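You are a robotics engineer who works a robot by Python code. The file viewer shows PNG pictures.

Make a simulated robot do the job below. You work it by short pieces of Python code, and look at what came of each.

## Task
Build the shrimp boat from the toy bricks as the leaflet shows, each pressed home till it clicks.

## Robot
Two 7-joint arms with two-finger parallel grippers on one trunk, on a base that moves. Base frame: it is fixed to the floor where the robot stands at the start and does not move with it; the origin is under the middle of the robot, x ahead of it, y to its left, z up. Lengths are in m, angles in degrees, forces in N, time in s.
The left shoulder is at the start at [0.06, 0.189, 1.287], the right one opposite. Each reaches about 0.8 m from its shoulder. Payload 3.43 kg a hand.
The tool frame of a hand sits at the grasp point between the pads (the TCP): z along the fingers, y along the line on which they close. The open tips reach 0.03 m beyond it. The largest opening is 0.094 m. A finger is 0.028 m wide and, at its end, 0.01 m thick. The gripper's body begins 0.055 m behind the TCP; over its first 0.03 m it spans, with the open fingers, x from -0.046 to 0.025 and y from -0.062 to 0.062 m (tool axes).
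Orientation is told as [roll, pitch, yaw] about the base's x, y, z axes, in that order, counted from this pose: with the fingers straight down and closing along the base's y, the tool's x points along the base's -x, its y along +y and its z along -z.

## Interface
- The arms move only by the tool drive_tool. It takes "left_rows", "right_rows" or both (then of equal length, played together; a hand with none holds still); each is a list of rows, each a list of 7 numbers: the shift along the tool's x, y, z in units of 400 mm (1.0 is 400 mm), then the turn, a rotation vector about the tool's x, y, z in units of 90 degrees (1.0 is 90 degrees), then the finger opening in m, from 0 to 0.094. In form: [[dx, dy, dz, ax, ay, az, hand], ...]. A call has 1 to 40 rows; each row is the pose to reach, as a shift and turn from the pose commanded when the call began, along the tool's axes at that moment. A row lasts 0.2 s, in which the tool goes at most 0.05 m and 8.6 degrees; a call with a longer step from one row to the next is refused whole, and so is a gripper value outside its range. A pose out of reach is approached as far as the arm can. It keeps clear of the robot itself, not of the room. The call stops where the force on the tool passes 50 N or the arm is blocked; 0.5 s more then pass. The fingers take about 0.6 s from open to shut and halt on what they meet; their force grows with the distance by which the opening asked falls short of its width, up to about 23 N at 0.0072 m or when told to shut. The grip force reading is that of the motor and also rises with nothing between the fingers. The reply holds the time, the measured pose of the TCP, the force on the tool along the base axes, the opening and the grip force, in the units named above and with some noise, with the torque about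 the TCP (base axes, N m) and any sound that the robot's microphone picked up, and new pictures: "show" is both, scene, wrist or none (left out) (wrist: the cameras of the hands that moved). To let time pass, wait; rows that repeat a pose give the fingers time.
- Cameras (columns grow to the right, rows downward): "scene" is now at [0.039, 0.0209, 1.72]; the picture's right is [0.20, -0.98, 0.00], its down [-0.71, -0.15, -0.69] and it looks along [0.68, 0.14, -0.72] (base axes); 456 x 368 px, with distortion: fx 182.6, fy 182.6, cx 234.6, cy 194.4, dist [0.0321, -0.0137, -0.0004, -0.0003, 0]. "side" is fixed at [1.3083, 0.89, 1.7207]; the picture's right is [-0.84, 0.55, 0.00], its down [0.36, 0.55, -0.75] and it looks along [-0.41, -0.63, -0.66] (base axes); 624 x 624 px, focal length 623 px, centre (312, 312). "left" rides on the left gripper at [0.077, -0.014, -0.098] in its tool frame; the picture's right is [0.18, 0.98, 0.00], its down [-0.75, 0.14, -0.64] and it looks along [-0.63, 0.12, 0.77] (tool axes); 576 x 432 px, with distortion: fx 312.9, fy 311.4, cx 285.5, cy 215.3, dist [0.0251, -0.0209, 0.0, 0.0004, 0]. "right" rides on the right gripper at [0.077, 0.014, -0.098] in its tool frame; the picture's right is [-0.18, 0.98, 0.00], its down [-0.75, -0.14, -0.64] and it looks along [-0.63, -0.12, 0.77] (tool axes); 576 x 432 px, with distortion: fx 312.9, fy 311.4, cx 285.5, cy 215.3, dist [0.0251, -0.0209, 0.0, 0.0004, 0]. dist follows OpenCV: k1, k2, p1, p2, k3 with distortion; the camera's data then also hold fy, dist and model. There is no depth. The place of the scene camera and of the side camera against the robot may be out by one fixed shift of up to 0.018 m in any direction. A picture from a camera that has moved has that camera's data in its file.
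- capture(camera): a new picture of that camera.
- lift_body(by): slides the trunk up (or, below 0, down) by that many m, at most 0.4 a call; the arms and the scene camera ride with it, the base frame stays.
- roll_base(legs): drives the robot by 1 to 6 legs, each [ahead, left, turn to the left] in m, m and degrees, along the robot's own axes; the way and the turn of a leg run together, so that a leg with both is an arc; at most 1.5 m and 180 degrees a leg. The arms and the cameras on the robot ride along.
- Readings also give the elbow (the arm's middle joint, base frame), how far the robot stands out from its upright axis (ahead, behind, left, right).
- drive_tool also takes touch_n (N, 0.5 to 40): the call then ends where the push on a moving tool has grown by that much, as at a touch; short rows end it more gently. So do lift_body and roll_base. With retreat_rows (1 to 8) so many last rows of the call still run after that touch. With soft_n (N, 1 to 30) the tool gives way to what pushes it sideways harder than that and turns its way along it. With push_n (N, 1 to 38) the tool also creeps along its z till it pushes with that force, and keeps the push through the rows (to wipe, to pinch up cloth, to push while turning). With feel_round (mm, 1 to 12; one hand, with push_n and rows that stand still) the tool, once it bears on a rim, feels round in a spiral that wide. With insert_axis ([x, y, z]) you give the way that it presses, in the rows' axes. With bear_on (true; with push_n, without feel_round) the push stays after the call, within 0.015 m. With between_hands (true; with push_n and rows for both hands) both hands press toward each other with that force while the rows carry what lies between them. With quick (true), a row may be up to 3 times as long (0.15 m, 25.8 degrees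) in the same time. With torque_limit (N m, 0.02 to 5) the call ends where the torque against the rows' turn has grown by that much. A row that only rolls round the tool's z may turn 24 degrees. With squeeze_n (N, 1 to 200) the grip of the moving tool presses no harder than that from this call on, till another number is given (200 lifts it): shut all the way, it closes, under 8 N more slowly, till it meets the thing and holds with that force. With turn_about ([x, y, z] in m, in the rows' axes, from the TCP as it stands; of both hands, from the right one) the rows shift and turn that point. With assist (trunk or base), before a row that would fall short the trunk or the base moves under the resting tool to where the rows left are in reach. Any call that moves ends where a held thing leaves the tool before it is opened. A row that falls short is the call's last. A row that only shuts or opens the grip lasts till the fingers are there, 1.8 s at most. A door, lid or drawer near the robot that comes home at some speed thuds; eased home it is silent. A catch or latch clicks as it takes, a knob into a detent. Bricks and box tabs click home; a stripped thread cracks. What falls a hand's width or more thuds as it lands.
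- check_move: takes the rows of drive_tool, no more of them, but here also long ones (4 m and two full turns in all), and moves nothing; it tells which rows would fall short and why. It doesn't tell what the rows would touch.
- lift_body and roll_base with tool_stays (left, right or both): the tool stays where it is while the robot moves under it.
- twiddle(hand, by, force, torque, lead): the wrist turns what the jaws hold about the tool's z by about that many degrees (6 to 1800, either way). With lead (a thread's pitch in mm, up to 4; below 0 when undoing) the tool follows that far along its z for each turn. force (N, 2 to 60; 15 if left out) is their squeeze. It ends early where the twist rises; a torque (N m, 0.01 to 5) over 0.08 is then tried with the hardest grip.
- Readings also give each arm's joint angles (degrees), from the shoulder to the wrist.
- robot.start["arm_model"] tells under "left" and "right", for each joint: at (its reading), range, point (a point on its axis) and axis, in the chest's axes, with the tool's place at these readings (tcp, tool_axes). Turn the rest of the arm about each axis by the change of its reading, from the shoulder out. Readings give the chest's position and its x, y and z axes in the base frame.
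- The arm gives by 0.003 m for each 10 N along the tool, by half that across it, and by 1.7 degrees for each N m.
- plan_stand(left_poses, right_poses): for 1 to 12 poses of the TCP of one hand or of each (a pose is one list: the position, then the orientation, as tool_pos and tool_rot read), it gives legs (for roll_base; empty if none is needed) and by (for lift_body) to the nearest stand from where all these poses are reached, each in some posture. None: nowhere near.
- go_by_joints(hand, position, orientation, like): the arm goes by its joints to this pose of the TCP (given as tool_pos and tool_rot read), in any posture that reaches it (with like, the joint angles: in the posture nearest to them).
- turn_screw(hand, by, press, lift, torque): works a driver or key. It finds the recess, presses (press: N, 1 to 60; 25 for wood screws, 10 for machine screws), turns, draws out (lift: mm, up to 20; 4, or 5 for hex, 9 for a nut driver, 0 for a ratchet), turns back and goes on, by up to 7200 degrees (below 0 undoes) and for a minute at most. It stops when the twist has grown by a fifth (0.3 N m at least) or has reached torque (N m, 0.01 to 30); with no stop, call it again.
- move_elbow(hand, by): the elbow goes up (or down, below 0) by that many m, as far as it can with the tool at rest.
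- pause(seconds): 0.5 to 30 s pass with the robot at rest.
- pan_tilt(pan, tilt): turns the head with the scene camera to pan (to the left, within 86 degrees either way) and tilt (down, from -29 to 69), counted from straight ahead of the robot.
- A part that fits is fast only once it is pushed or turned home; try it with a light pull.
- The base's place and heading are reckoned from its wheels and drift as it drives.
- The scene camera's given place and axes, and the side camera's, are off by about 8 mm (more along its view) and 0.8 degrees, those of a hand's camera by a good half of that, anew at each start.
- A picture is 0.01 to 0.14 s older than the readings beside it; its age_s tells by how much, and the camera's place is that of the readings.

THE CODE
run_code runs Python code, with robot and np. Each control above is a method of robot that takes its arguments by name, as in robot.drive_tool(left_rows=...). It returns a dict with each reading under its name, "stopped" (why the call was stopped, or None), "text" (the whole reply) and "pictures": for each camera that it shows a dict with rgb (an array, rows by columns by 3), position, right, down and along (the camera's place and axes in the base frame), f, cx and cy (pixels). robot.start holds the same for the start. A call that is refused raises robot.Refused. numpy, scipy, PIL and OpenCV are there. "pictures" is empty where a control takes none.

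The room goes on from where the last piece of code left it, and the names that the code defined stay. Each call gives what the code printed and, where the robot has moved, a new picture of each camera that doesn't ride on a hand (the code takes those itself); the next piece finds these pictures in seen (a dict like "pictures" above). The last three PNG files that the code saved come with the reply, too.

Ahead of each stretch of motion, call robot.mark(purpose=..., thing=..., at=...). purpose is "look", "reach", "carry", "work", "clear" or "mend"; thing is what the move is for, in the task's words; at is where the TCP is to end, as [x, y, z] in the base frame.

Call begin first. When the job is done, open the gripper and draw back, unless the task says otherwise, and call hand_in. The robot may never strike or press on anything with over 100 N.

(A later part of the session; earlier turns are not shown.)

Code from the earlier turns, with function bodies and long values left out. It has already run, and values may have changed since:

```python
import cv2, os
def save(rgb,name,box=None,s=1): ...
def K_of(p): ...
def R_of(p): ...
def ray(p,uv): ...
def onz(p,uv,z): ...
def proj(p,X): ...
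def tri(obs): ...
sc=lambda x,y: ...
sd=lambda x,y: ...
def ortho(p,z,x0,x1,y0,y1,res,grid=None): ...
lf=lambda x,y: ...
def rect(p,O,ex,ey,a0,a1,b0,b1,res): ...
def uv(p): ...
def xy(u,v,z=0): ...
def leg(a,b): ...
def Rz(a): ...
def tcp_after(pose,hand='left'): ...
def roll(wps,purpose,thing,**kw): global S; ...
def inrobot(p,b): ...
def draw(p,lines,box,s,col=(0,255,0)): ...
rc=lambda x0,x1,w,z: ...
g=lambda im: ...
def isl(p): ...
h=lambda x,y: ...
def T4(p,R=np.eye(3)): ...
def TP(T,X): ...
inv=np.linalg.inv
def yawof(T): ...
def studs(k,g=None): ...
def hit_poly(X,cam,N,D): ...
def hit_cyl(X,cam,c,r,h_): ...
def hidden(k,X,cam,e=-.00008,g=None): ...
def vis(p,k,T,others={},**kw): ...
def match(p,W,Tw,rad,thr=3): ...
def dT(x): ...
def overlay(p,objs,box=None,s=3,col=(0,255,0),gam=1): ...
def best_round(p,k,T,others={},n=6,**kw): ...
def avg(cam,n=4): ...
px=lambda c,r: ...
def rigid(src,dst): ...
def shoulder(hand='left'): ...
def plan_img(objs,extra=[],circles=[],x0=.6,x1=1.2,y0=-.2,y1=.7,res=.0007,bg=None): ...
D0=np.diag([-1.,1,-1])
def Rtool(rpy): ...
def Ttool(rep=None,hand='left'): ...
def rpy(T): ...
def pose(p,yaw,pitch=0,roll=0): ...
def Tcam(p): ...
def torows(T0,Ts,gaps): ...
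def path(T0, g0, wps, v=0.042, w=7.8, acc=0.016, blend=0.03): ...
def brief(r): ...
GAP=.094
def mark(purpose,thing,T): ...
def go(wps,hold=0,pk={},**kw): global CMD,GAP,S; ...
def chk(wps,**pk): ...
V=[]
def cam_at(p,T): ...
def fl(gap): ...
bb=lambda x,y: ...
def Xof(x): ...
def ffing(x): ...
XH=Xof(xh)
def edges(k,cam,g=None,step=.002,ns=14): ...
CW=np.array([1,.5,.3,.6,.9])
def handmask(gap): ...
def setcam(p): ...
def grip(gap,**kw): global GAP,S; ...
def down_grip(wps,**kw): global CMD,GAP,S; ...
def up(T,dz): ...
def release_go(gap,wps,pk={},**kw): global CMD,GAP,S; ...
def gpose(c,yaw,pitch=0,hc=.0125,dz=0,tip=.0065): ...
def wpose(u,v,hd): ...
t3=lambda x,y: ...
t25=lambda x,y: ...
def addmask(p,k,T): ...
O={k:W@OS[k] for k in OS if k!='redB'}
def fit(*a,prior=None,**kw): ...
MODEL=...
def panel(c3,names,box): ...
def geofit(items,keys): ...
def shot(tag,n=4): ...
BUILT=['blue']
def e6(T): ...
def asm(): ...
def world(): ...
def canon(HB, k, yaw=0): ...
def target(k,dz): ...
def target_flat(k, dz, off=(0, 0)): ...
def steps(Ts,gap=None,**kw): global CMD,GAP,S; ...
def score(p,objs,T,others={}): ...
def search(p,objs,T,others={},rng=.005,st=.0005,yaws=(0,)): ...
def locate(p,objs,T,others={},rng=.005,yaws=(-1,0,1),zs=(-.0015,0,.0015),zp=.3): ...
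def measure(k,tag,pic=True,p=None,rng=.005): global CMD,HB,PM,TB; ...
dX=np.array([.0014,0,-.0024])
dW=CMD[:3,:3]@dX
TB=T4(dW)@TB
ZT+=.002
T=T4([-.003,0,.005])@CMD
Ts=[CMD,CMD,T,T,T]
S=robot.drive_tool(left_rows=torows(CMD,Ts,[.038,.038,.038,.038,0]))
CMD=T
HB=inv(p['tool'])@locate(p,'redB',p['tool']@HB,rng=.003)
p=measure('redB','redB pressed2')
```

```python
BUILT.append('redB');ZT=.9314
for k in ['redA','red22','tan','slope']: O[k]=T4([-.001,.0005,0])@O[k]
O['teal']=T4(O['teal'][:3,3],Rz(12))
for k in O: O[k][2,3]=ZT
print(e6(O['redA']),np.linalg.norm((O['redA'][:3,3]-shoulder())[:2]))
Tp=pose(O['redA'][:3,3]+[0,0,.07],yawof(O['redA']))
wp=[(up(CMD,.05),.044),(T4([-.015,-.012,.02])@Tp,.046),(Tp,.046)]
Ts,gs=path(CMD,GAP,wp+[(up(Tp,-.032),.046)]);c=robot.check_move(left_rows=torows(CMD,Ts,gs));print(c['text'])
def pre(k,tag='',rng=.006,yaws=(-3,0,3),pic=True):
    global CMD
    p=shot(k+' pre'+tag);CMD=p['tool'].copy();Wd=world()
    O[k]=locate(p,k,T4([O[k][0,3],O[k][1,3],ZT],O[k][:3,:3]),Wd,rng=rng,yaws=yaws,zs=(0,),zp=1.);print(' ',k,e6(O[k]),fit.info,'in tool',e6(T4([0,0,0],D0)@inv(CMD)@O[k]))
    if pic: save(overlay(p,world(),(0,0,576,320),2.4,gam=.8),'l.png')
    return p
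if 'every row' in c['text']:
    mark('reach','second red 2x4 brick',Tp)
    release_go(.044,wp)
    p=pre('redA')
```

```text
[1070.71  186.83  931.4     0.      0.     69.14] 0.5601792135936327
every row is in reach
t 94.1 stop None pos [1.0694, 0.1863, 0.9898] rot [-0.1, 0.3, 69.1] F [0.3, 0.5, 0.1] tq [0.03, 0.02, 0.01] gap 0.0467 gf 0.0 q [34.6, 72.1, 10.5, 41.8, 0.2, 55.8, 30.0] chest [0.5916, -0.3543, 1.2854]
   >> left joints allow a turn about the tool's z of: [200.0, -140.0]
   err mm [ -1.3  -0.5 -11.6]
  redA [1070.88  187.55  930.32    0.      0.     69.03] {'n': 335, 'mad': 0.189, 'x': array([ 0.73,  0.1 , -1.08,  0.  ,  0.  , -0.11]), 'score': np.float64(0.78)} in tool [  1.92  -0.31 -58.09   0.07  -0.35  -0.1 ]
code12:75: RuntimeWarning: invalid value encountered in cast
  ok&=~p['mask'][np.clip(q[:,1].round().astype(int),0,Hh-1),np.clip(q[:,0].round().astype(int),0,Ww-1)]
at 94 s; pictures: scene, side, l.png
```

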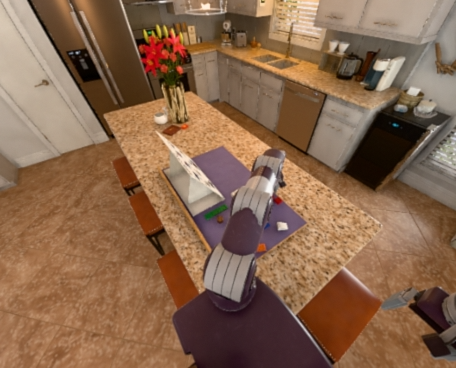

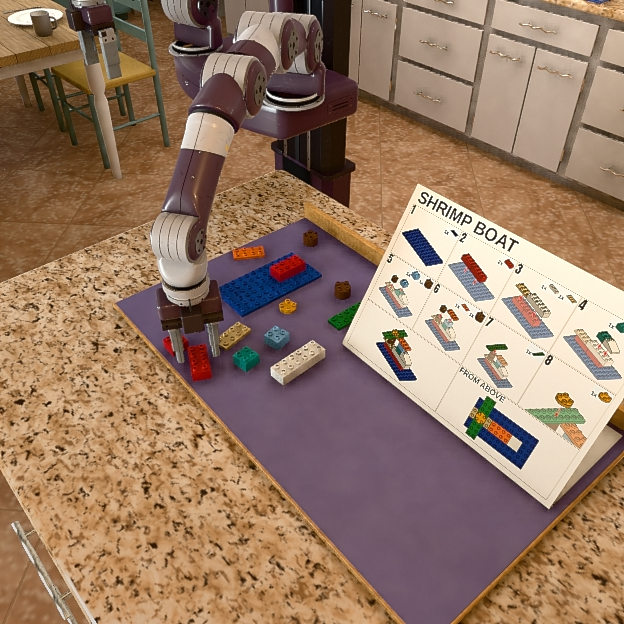

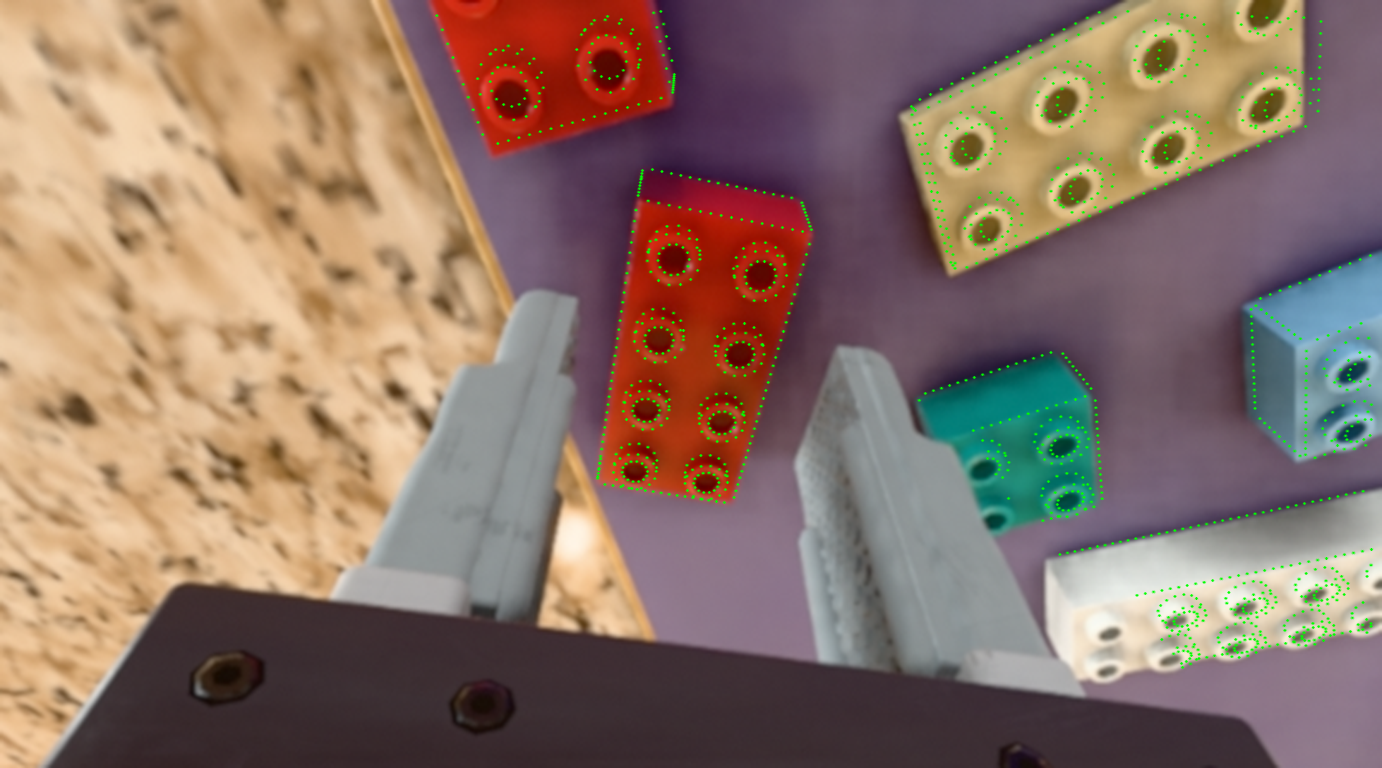

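```python
import warnings;warnings.filterwarnings('ignore')
for k in ['tan','teal','lblue','white']:
    T=locate(p,k,O[k],world(),rng=.004,zs=(0,),zp=1.);print(k,e6(T),fit.info['score']);O[k]=T
def grab(k,thing,hz=.039,gap=None,dx=0,yaw=None):
    global HB,CMD
    yaw=yawof(O[k]) if yaw is None else yaw
    Tg=pose(TP(O[k],[dx,0,0])+[0,0,hz],yaw);mark('reach',thing,Tg)
    down_grip([(Tg,gap or GAP)])
    p=shot(k+' held');CMD=p['tool'].copy()
    T=locate(p,k,O[k],rng=.004,zs=(0,),yaws=(-2,0,2));HB=inv(CMD)@T;print('  held',e6(T4([0,0,0],D0)@HB),fit.info)
    save(overlay(p,{k:T},(140,0,440,290),3,gam=.8),'h.png')
    assert .028<S['left_finger_gap']<.034 and S['stopped'] is None
    return p
p=grab('redA','second red 2x4 brick',gap=.044)
Tp=target('redA',.030)
mark('carry','second red 2x4 brick',Tp)
go([(T4([-.008,-.006,.05])@CMD,0),(up(Tp,.02),0),(Tp,0)],pk=dict(acc=.012))
p=measure('redA','redA hover')
```

```text
tan [990.29 157.9  929.74   0.     0.    16.31] 0.83
teal [1002.13  226.81  929.33    0.      0.     11.54] 0.76
lblue [931.75 213.8  929.29   0.     0.    17.7 ] 0.82
white [935.02 283.43 930.14   0.     0.     7.85] 0.66
t 95.4 stop None pos [1.0704, 0.1879, 0.9707] rot [0.0, 0.0, 69.0] F [-0.9, -0.5, 0.0] tq [0.0, 0.02, 0.0] gap 0.0304 gf 23.4 q [34.6, 75.6, 9.6, 39.4, 0.0, 55.4, 30.1] chest [0.5916, -0.3544, 1.2854]
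   >> left_mean force: [0.05, -0.43, 0.43]
   >> left joints allow a turn about the tool's z of: [200.0, -140.0]
   err mm [-0.5  0.4  1.4]
  held [  0.08   0.01 -40.08   0.04  -0.05  -0.19] {'n': 261, 'mad': 0.23, 'x': array([-0.07, -0.09,  0.22,  0.  ,  0.  , -0.25]), 'score': np.float64(0.73)}
t 98.7 stop None pos [0.8695, 0.0664, 1.0115] rot [0.1, -0.2, 4.0] F [-0.2, -0.1, -0.5] tq [0.0, -0.01, 0.0] gap 0.0304 gf 23.2 q [39.9, 26.2, 36.3, 103.5, -0.1, 13.8, -40.3] chest [0.5913, -0.3546, 1.2858]
   >> left joints allow a turn about the tool's z of: [130.0, -210.0]
   rows 14 err mm [-1.3 -1.3  3.5]
 in hand [ -0.01  -0.16 -39.89  -0.3   -0.08  -0.19] 270 0.181
 plate [855.61  68.45 932.65   0.     0.     3.7 ] 623 0.203 0.79  6dof [855.67  68.41 932.68  -0.32  -0.21   3.66]
 REL [-1.46 -3.37 32.3  -0.18 -0.23  0.12]  6dof [-1.38 -3.53 32.2   0.14 -0.02  0.15]
at 99 s; pictures: scene, side, h.png, l.png
```

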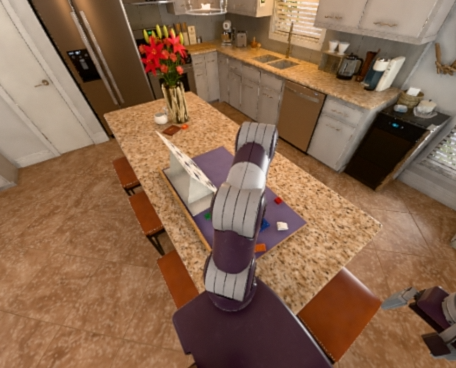

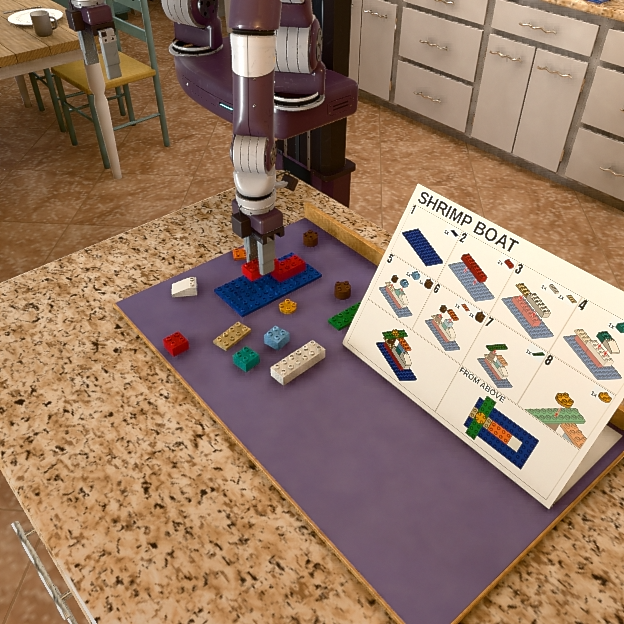

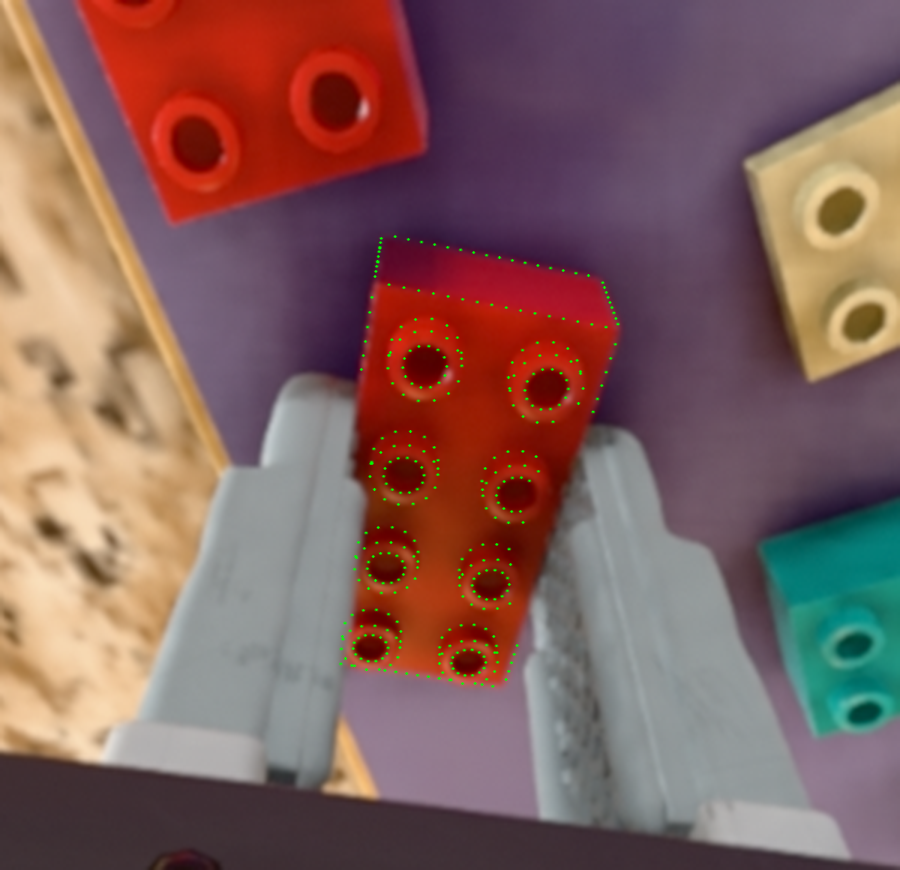

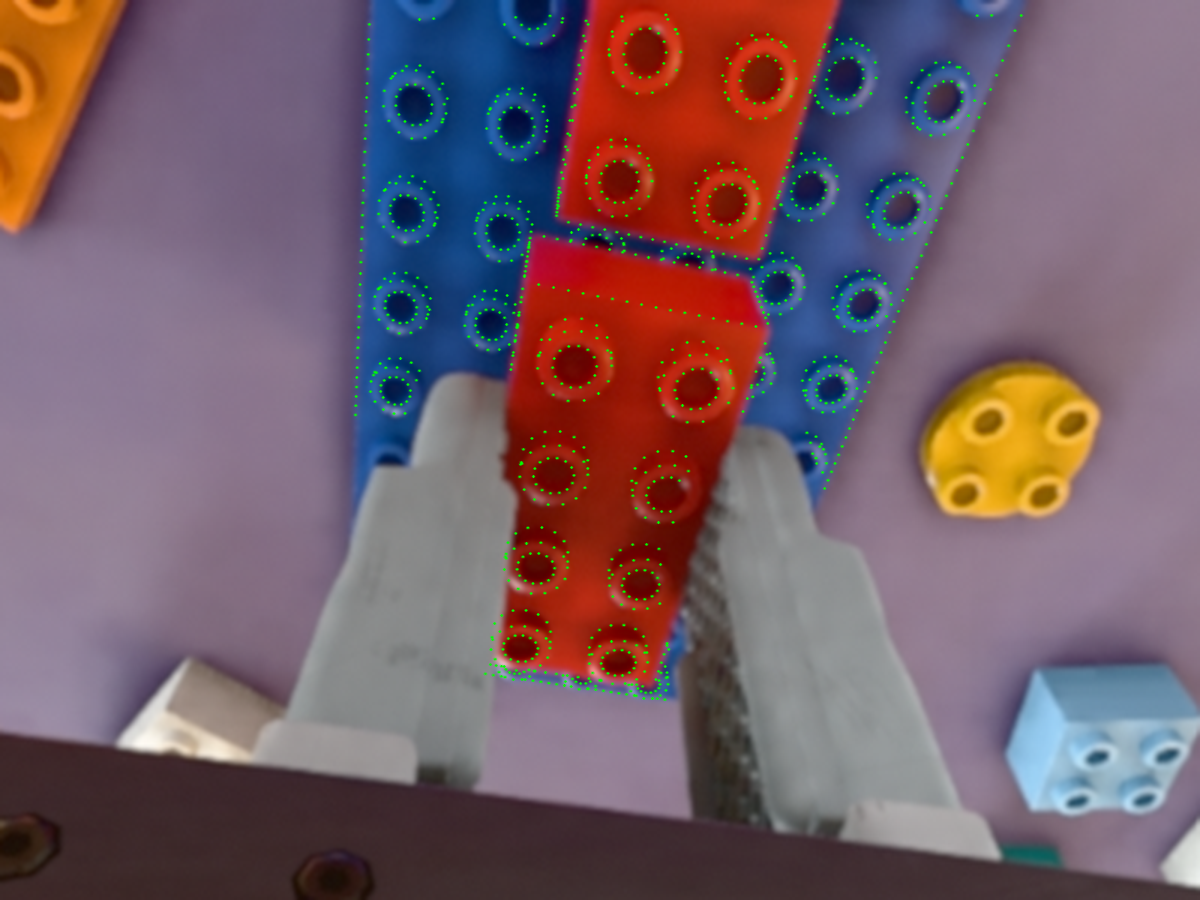

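```python
k='redA'
Tq=fit(PM,'redB',TB@MODEL['redB'],world(),dof=(0,1,2,5),rads=(1.5,1.2));Tb=fit(PM,'blue',TB,world(),dof=(0,1,2,5),rads=(1.5,1.2));print('redB vs plate',e6(inv(Tb@MODEL['redB'])@Tq))
Ts=[target_flat(k,.027,(.0022,0)),target_flat(k,.018,(.0022,0)),target_flat(k,.010,(.0012,0)),target_flat(k,.0065,(.0005,0))]
mark('carry','second red 2x4 brick',Ts[-1]);steps(Ts)
p=measure(k,'redA low')
```

```text
redB vs plate [-0.35  0.02  1.12  0.    0.   -0.12]
t 99.9 stop None pos [0.8717, 0.0702, 0.9842] rot [0.1, -0.2, 4.0] F [0.1, -0.2, 0.1] tq [0.02, 0.0, 0.02] gap 0.0304 gf 22.7 q [40.1, 30.9, 37.4, 100.1, -0.1, 11.5, -40.4] chest [0.5913, -0.3544, 1.2858]
   >> left joints allow a turn about the tool's z of: [130.0, -210.0]
 in hand [ -0.13  -0.22 -39.58  -0.31  -0.15  -0.2 ] 262 0.199
 plate [855.49  68.33 932.18   0.     0.     3.65] 642 0.252 0.73  6dof [855.54  68.3  932.11  -0.24  -0.11   3.65]
 REL [ 0.94  0.28  6.49 -0.24 -0.25  0.15]  6dof [ 0.92  0.26  6.53  0.   -0.14  0.16]
at 100 s; pictures: scene, side, l.png
```

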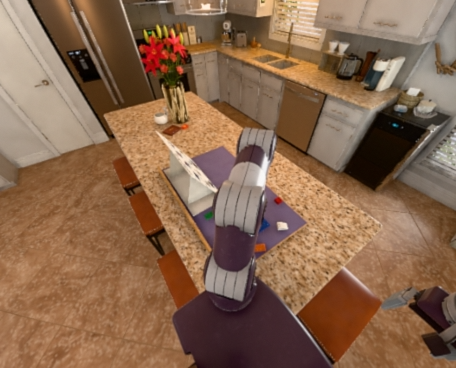

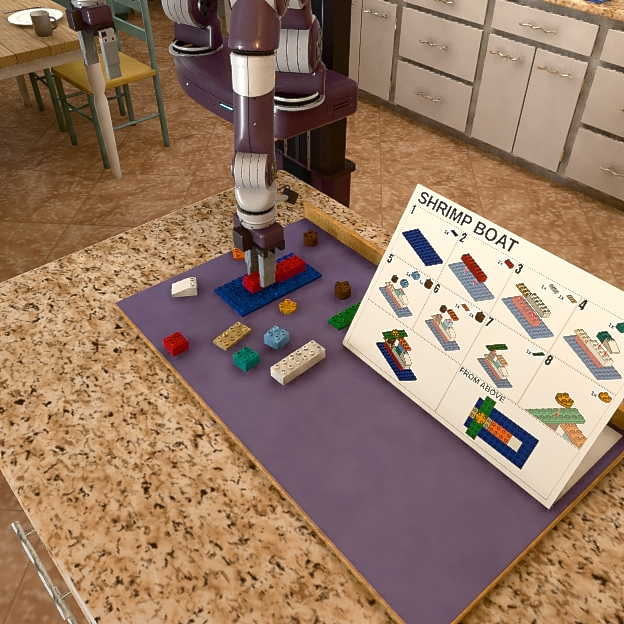

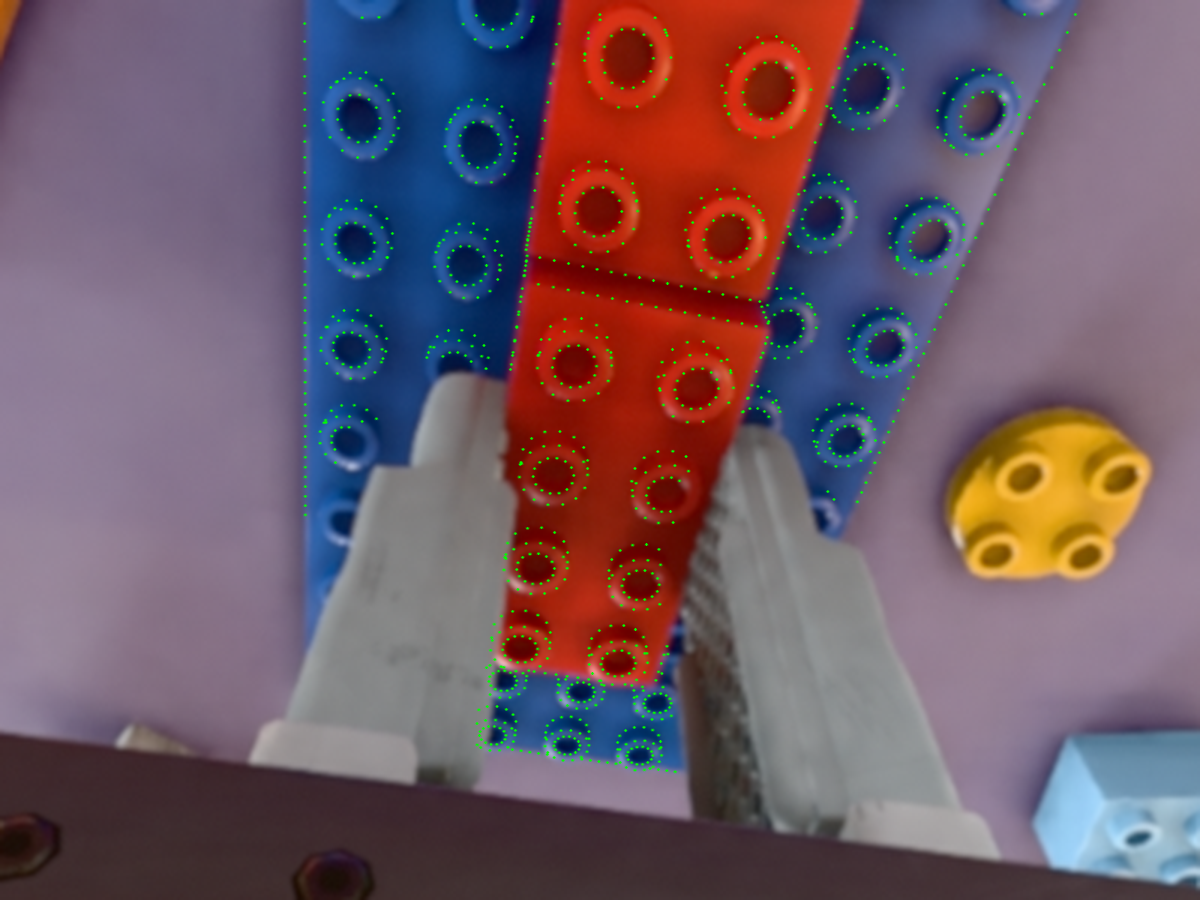

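```python
def seat(k,thing,force=26,n=5,dz=.003,off=(0,0),tol=.7):
    Ts=[target_flat(k,.005,off),target_flat(k,dz,off)]
    mark('work',thing,target_flat(k,0));steps(Ts)
    p=measure(k,k+' seat',pic=False,rng=.003);r=p['rel']
    if abs(r[0])<tol and abs(r[1])<tol and abs(r[5])<1.5:
        steps([CMD]*n,push_n=force);p=measure(k,k+' pressed',rng=.004)
    else:
        print('NOT PRESSED');measure(k,'',p=p)
    return p
p=seat('redA','second red 2x4 brick')
```

```text
t 100.4 stop None pos [0.8719, 0.0697, 0.981] rot [0.2, 0.0, 3.6] F [-1.8, 0.2, 4.0] tq [0.03, 0.04, 0.13] gap 0.0304 gf 22.7 q [40.2, 31.3, 37.5, 99.9, -0.3, 11.2, -40.6] chest [0.5912, -0.3546, 1.2859]
   >> left joints allow a turn about the tool's z of: [130.0, -210.0]
 in hand [ -0.08  -0.23 -39.63  -0.32  -0.13  -0.21] 260 0.201
 plate [857.38  68.13 931.78   0.     0.     3.71] 646 0.273 0.71  6dof [857.39  68.1  931.77  -0.21  -0.01   3.71]
 REL [-0.23 -0.18  4.17 -0.2  -0.13 -0.24]  6dof [-0.24 -0.18  4.18  0.   -0.12 -0.25]
t 101.6 stop None pos [0.8709, 0.0703, 0.9783] rot [0.3, 0.0, 3.8] F [-1.7, 0.2, 24.4] tq [-0.05, 0.14, 0.06] gap 0.0304 gf 22.5 q [40.2, 32.4, 37.6, 98.9, -1.2, 11.0, -39.6] chest [0.5892, -0.3569, 1.2857]
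   >> left_mean force: [-1.61, 0.22, 17.23]
   >> left joints allow a turn about the tool's z of: [130.0, -210.0]
   >> heard: click
 in hand [  0.06  -0.18 -39.82  -0.3   -0.2   -0.22] 262 0.218
 plate [855.96  68.56 931.7    0.     0.     3.57] 682 0.286 0.71  6dof [855.98  68.51 931.69  -0.24  -0.06   3.55]
 REL [-0.04 -0.09  0.27 -0.05 -0.19 -0.03]  6dof [-0.04 -0.07  0.26  0.19 -0.13 -0.01]
at 102 s; pictures: scene, side, l.png
```

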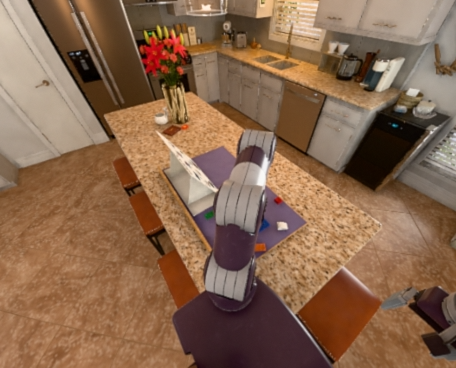

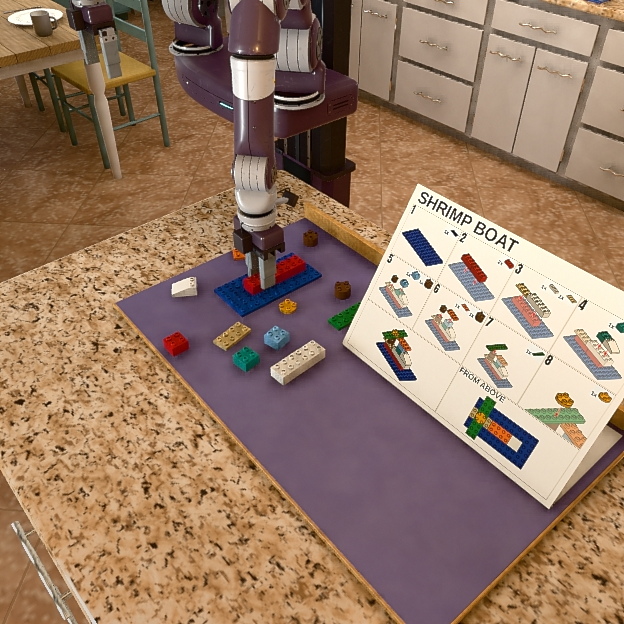

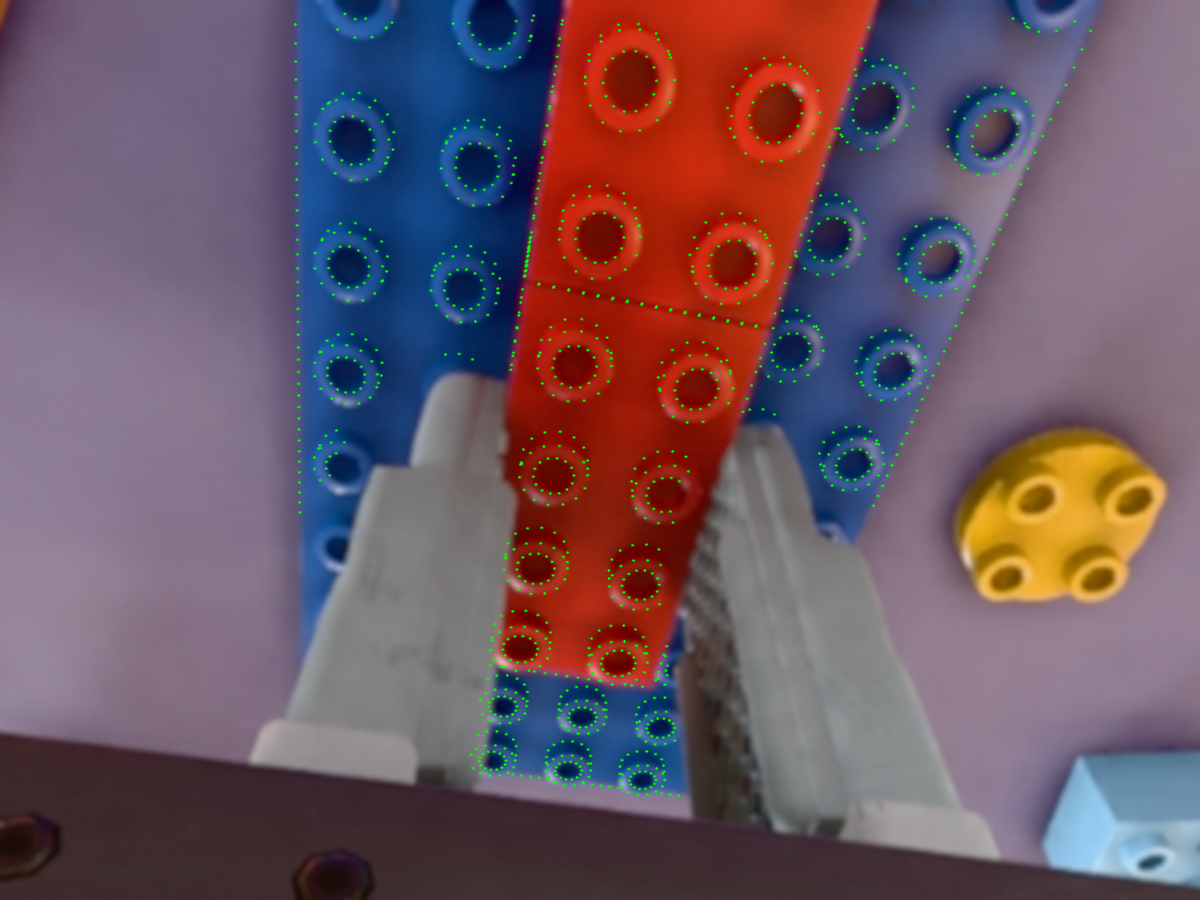

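```python
BUILT.append('redA')
def leave(gap,wps,pk={},pre_rows=2):
    global S,CMD,GAP
    F=max(0,S['left_contact_force'][2]);C=T4([F*.00003,F*.00003,-F*.00042])@CMD if F>6 else CMD
    Ts,gs=path(CMD,gap,wps,**pk);A=up(C,.75*(CMD[2,3]-C[2,3]));Ts=[A]*pre_rows+Ts;gs=[gap]*pre_rows+list(gs)
    rows=torows(C,Ts,gs);c=robot.check_move(left_rows=rows)
    assert 'every row' in c['text'],c['text']
    S=robot.drive_tool(left_rows=rows);brief(S);GAP=gs[-1];CMD=Ttool();print('   err mm',((CMD[:3,3]-Ts[-1][:3,3])*1000).round(1))
    assert S['stopped'] is None
k='white';Tp=pose([*O[k][:2,3],ZT+.068],yawof(O[k]))
mark('reach','white 2x6 brick',Tp)
leave(.044,[(up(CMD,.045),.044),(up(Tp,.02),.046),(Tp,.046)])
p=pre(k)
```

```text
t 104.8 stop None pos [0.936, 0.2832, 0.9994] rot [-0.4, 0.0, 7.5] F [-0.7, -1.6, 0.4] tq [-0.02, 0.02, -0.03] gap 0.0463 gf 0.1 q [51.7, 65.3, 11.8, 52.8, 0.3, 50.2, -48.8] chest [0.5908, -0.3541, 1.2856]
   >> left joints allow a turn about the tool's z of: [120.0, -220.0]
   err mm [ 1.  -0.2  0. ]
  white [933.58 283.27 931.73   0.     0.     7.56] {'n': 544, 'mad': 0.172, 'x': array([ 0.04, -0.16,  0.33,  0.  ,  0.  , -0.28]), 'score': np.float64(0.87)} in tool [ -2.91   1.82 -67.84   0.39   0.04  -0.01]
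at 105 s; pictures: scene, side, l.png
```

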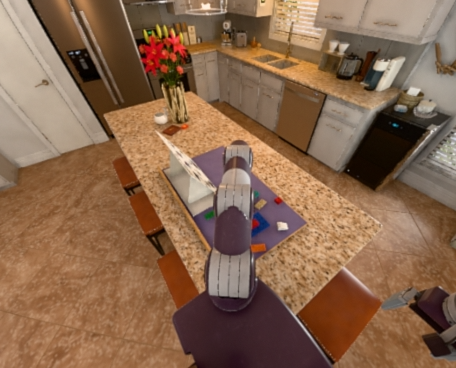

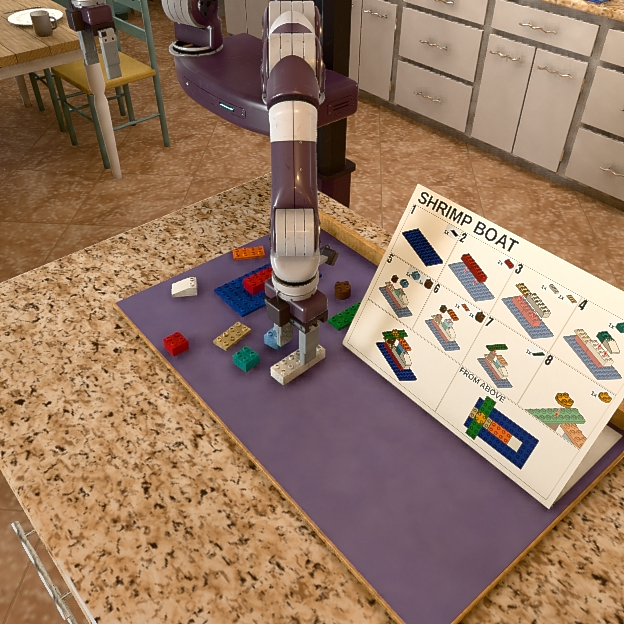

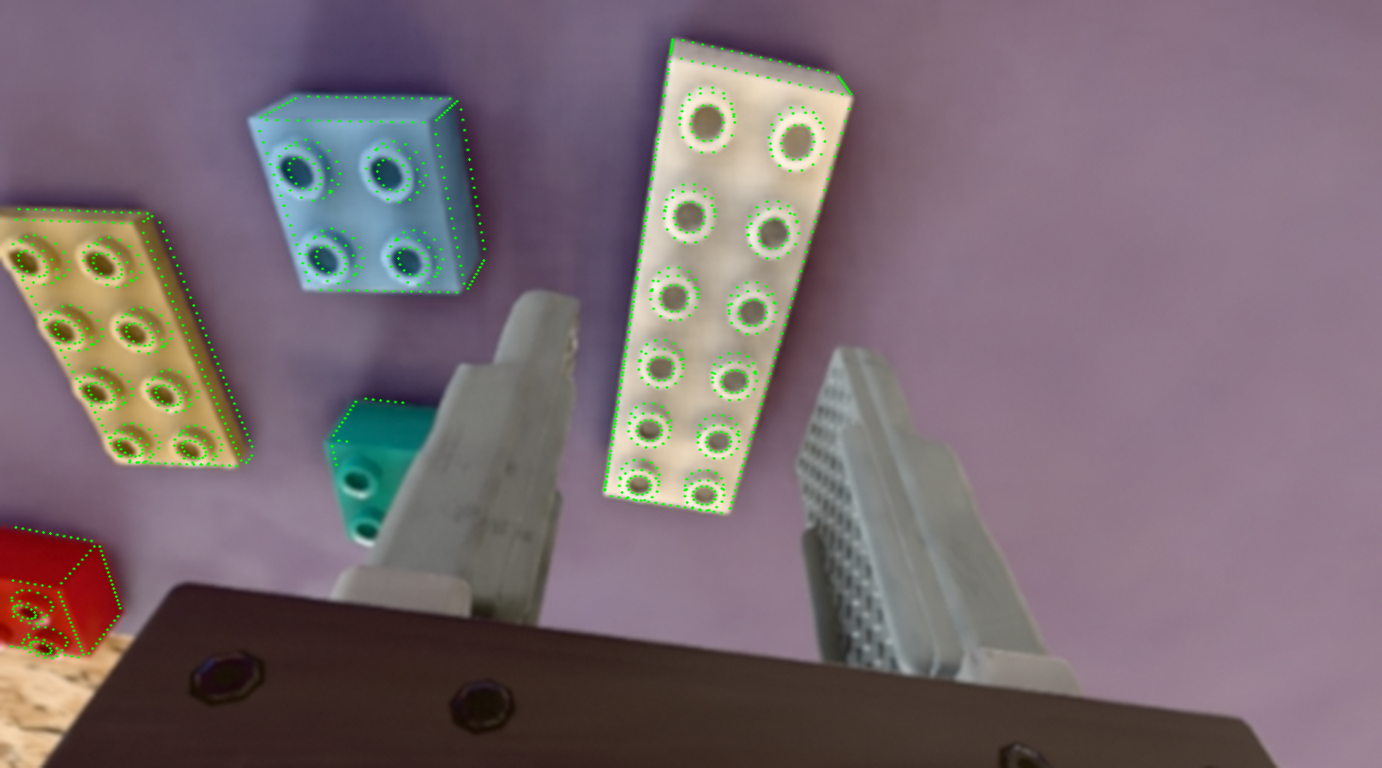

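```python
p=grab('white','white 2x6 brick',hz=.036,dx=-.007)
Tp=target('white',.012)
mark('carry','white 2x6 brick',Tp)
go([(up(CMD,.058),0),(up(Tp,.022),0),(Tp,0)],pk=dict(acc=.012))
p=measure('white','white hover')
```

```text
t 106.5 stop None pos [0.9247, 0.2825, 0.9685] rot [0.2, 0.2, 7.6] F [0.1, 0.4, 0.2] tq [0.03, 0.02, 0.03] gap 0.0305 gf 23.0 q [52.7, 67.7, 13.3, 52.5, -0.4, 46.4, -49.3] chest [0.5906, -0.3541, 1.2856]
   >> left_mean force: [-0.16, -0.42, 0.13]
   >> left joints allow a turn about the tool's z of: [120.0, -220.0]
   err mm [-1.9  0.1  0.8]
  held [ 10.12  -0.14 -37.02  -0.21  -0.21  -0.31] {'n': 399, 'mad': 0.185, 'x': array([ 0.17, -0.1 , -0.18,  0.  ,  0.  , -0.33]), 'score': np.float64(0.82)}
t 109.0 stop None pos [0.8622, 0.0695, 1.0062] rot [0.3, 0.0, 4.1] F [0.3, -0.1, 0.1] tq [-0.02, 0.06, 0.01] gap 0.0305 gf 23.0 q [41.2, 25.6, 38.4, 102.8, -0.9, 13.0, -40.5] chest [0.5908, -0.3546, 1.2856]
   >> left joints allow a turn about the tool's z of: [130.0, -210.0]
   rows 11 err mm [ 0.2  0.6 -0.1]
 in hand [  9.88  -0.19 -36.91  -0.38   0.05  -0.23] 394 0.2
 plate [856.06  68.71 931.28   0.     0.     3.63] 561 0.221 0.75  6dof [856.04  68.67 931.27  -0.34   0.     3.59]
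 REL [ 0.55 -0.02 12.16 -0.19  0.14  0.24]  6dof [ 0.56 -0.19 12.18  0.15  0.13  0.29]
at 109 s; pictures: scene, side, h.png, l.png
```

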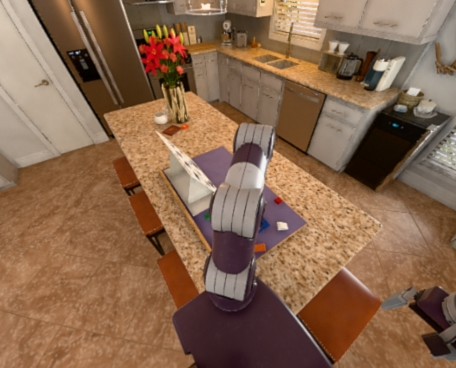

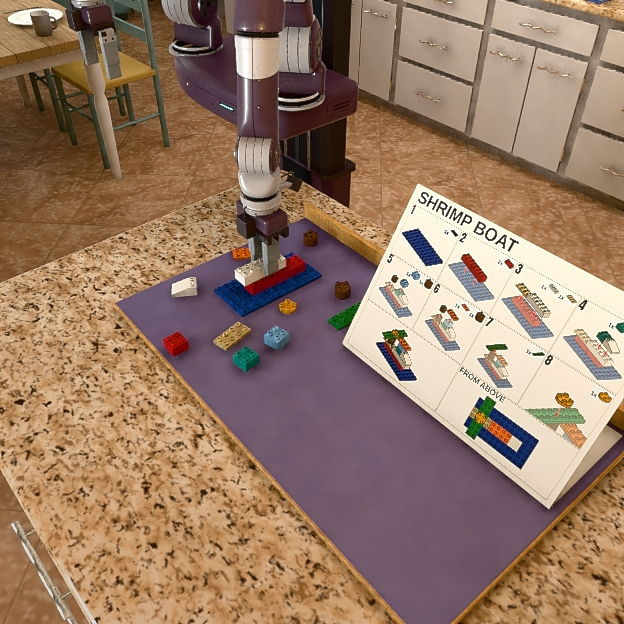

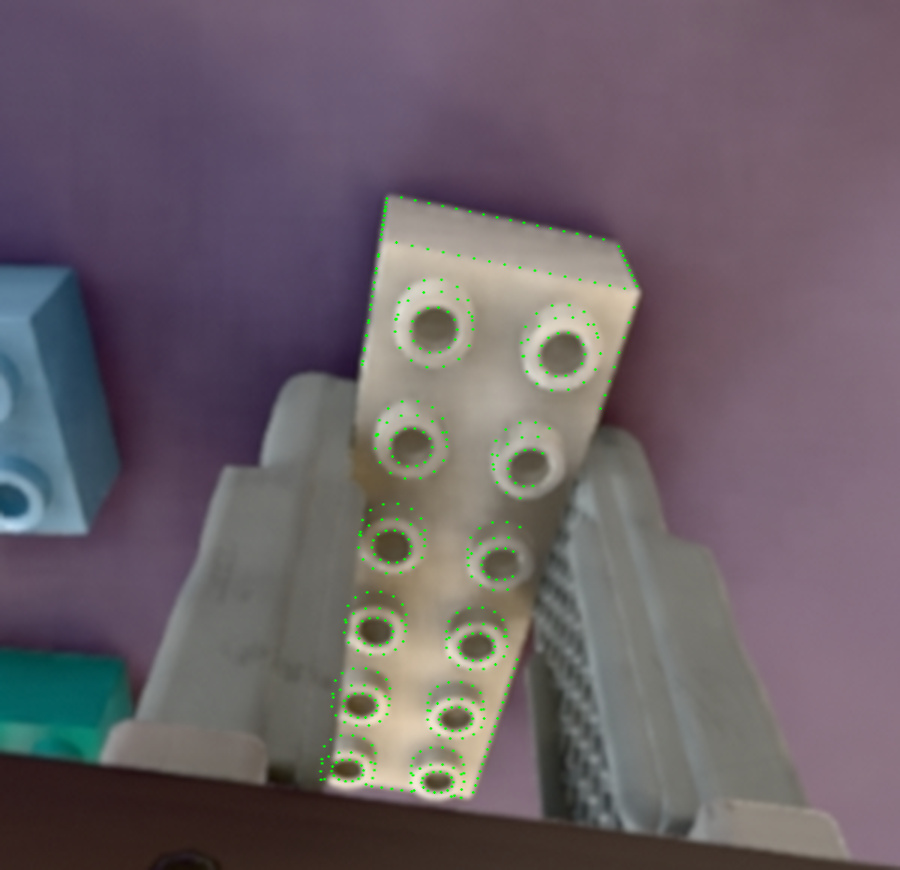

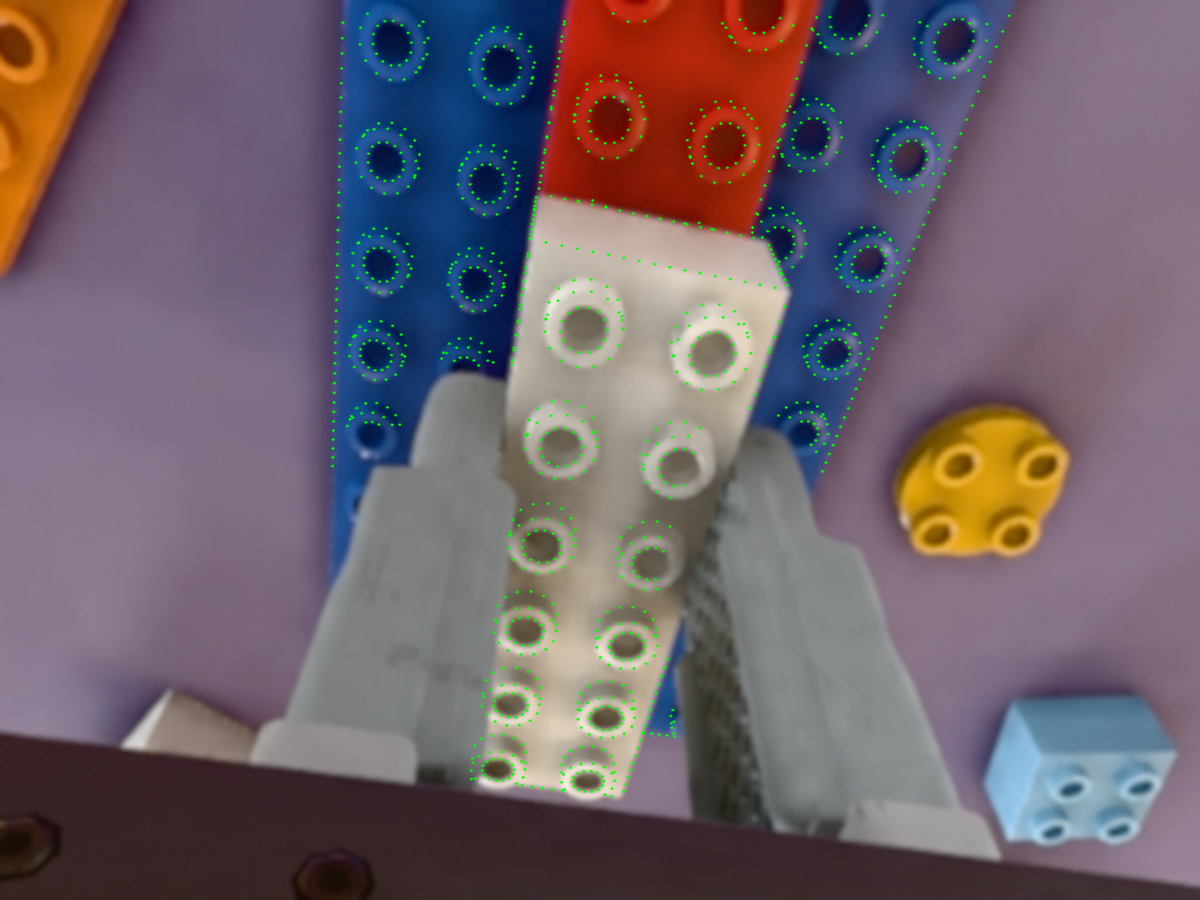

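```python
def seat(k,thing,force=26,n=5,dz=.0035,off=(0,0),tol=.7):
    z0=V[-1]['rel'][2]/1000
    Ts=([target_flat(k,.008,off)] if z0>.009 else [])+[target_flat(k,.0055,off),target_flat(k,dz,off)]
    mark('work',thing,target_flat(k,0));steps(Ts)
    p=measure(k,k+' seat',pic=False,rng=.003);r=p['rel']
    if abs(r[0])<tol and abs(r[1])<tol and abs(r[5])<1.5:
        steps([CMD]*n,push_n=force);p=measure(k,k+' pressed',rng=.004)
    else:
        print('NOT PRESSED');measure(k,'',p=p)
    return p
p=seat('white','white 2x6 brick',force=29)
```

```text
t 109.9 stop None pos [0.8621, 0.0702, 0.9984] rot [0.4, -0.1, 4.1] F [1.0, 1.8, 3.8] tq [-0.02, -0.05, -0.02] gap 0.0305 gf 23.2 q [41.3, 27.0, 38.7, 101.8, -1.1, 12.2, -40.6] chest [0.5913, -0.3559, 1.2856]
   >> left joints allow a turn about the tool's z of: [130.0, -210.0]
 in hand [  9.88  -0.21 -36.9   -0.42   0.02  -0.24] 399 0.19
 plate [856.44  68.12 931.08   0.     0.     3.63] 545 0.223 0.75  6dof [856.47  68.1  931.12  -0.15  -0.1    3.61]
 REL [ 0.45  1.28  4.4  -0.07 -0.04  0.26]  6dof [0.48 1.23 4.33 0.08 0.06 0.27]
NOT PRESSED
 in hand [  9.88  -0.21 -36.9   -0.43   0.02  -0.24] 399 0.198
 plate [856.44  68.12 931.1    0.     0.     3.62] 543 0.216 0.75  6dof [856.46  68.1  931.12  -0.15  -0.08   3.61]
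 REL [ 0.45  1.27  4.38 -0.08 -0.04  0.26]  6dof [0.48 1.23 4.33 0.07 0.04 0.27]
at 110 s; pictures: scene, side, l.png
```

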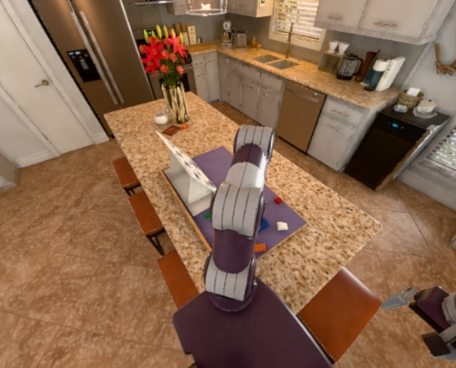

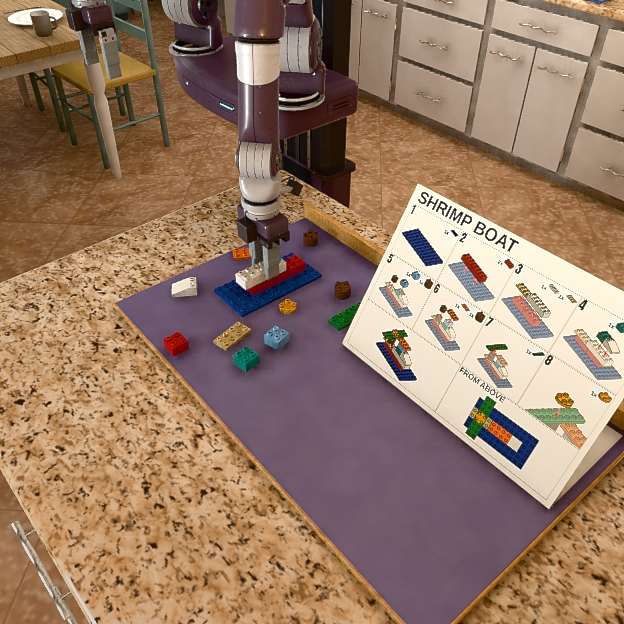

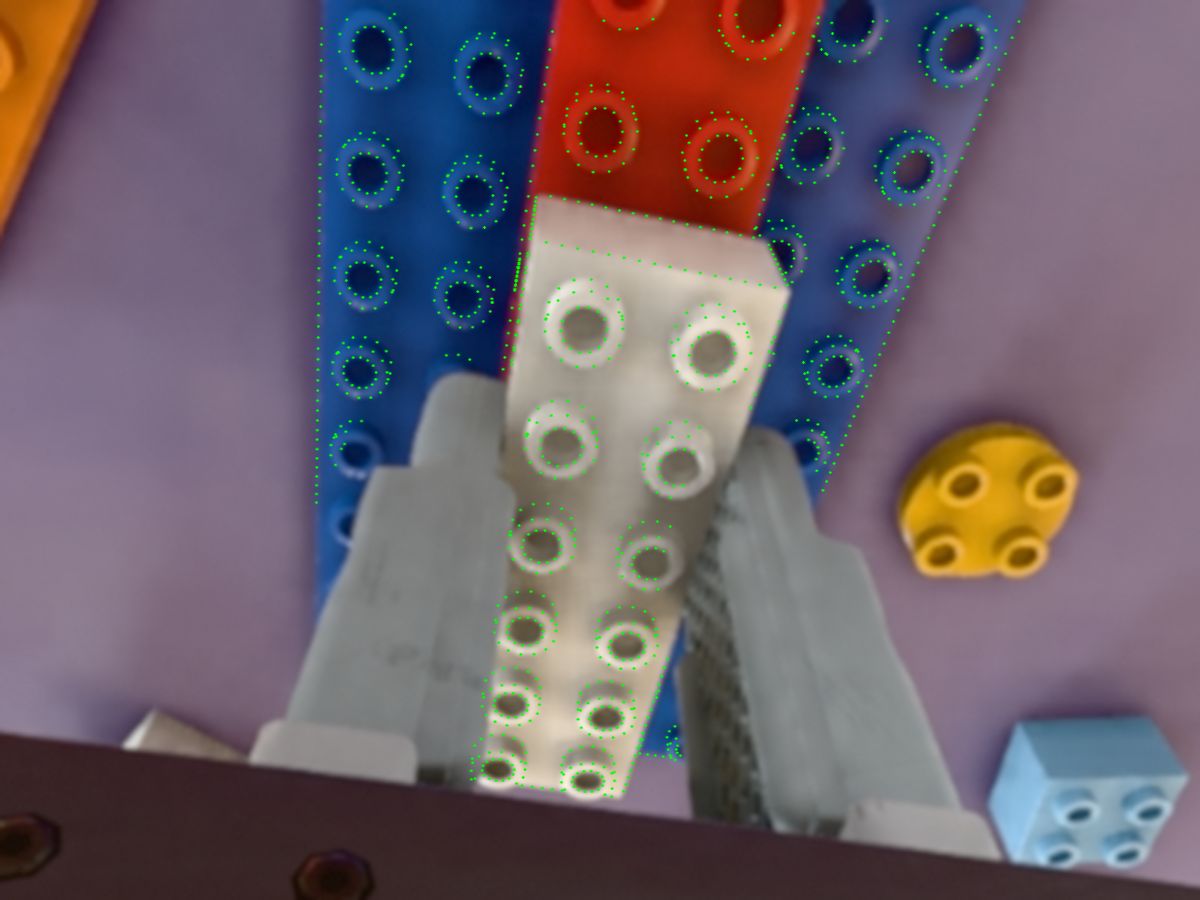

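```python
p=seat('white','white 2x6 brick',force=29,dz=.0043)
```

```text
t 110.4 stop None pos [0.8633, 0.0687, 0.999] rot [0.5, 0.1, 3.6] F [0.1, 2.2, 3.5] tq [0.08, -0.02, 0.02] gap 0.0305 gf 23.0 q [41.2, 26.8, 39.0, 102.1, -1.4, 11.8, -40.6] chest [0.5914, -0.3555, 1.2854]
   >> left joints allow a turn about the tool's z of: [130.0, -210.0]
 in hand [  9.89  -0.22 -36.9   -0.48   0.02  -0.22] 399 0.19
 plate [856.97  67.5  932.     0.     0.     3.43] 560 0.235 0.76  6dof [856.98  67.46 932.    -0.21  -0.01   3.4 ]
 REL [-0.13 -0.18  3.66 -0.08  0.04 -0.06]  6dof [-0.13 -0.24  3.67  0.13  0.05 -0.03]
t 111.6 stop None pos [0.8614, 0.0691, 0.9949] rot [0.7, -0.4, 3.6] F [0.2, 0.9, 24.2] tq [-0.02, -0.03, 0.05] gap 0.0305 gf 22.8 q [41.4, 27.5, 39.2, 101.5, -0.9, 11.0, -41.2] chest [0.5899, -0.3569, 1.2847]
   >> left_mean force: [-0.08, 1.19, 19.85]
   >> left joints allow a turn about the tool's z of: [130.0, -210.0]
 in hand [  9.86  -0.24 -36.86  -0.55   0.13  -0.2 ] 399 0.2
 plate [856.18  68.64 932.11   0.     0.     3.42] 562 0.246 0.74  6dof [856.2   68.59 932.09  -0.27  -0.04   3.39]
 REL [-0.15 -0.15  0.54  0.09 -0.28 -0.03]  6dof [-0.15 -0.21  0.55  0.37 -0.24 -0.  ]
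at 112 s; pictures: scene, side, l.png
```

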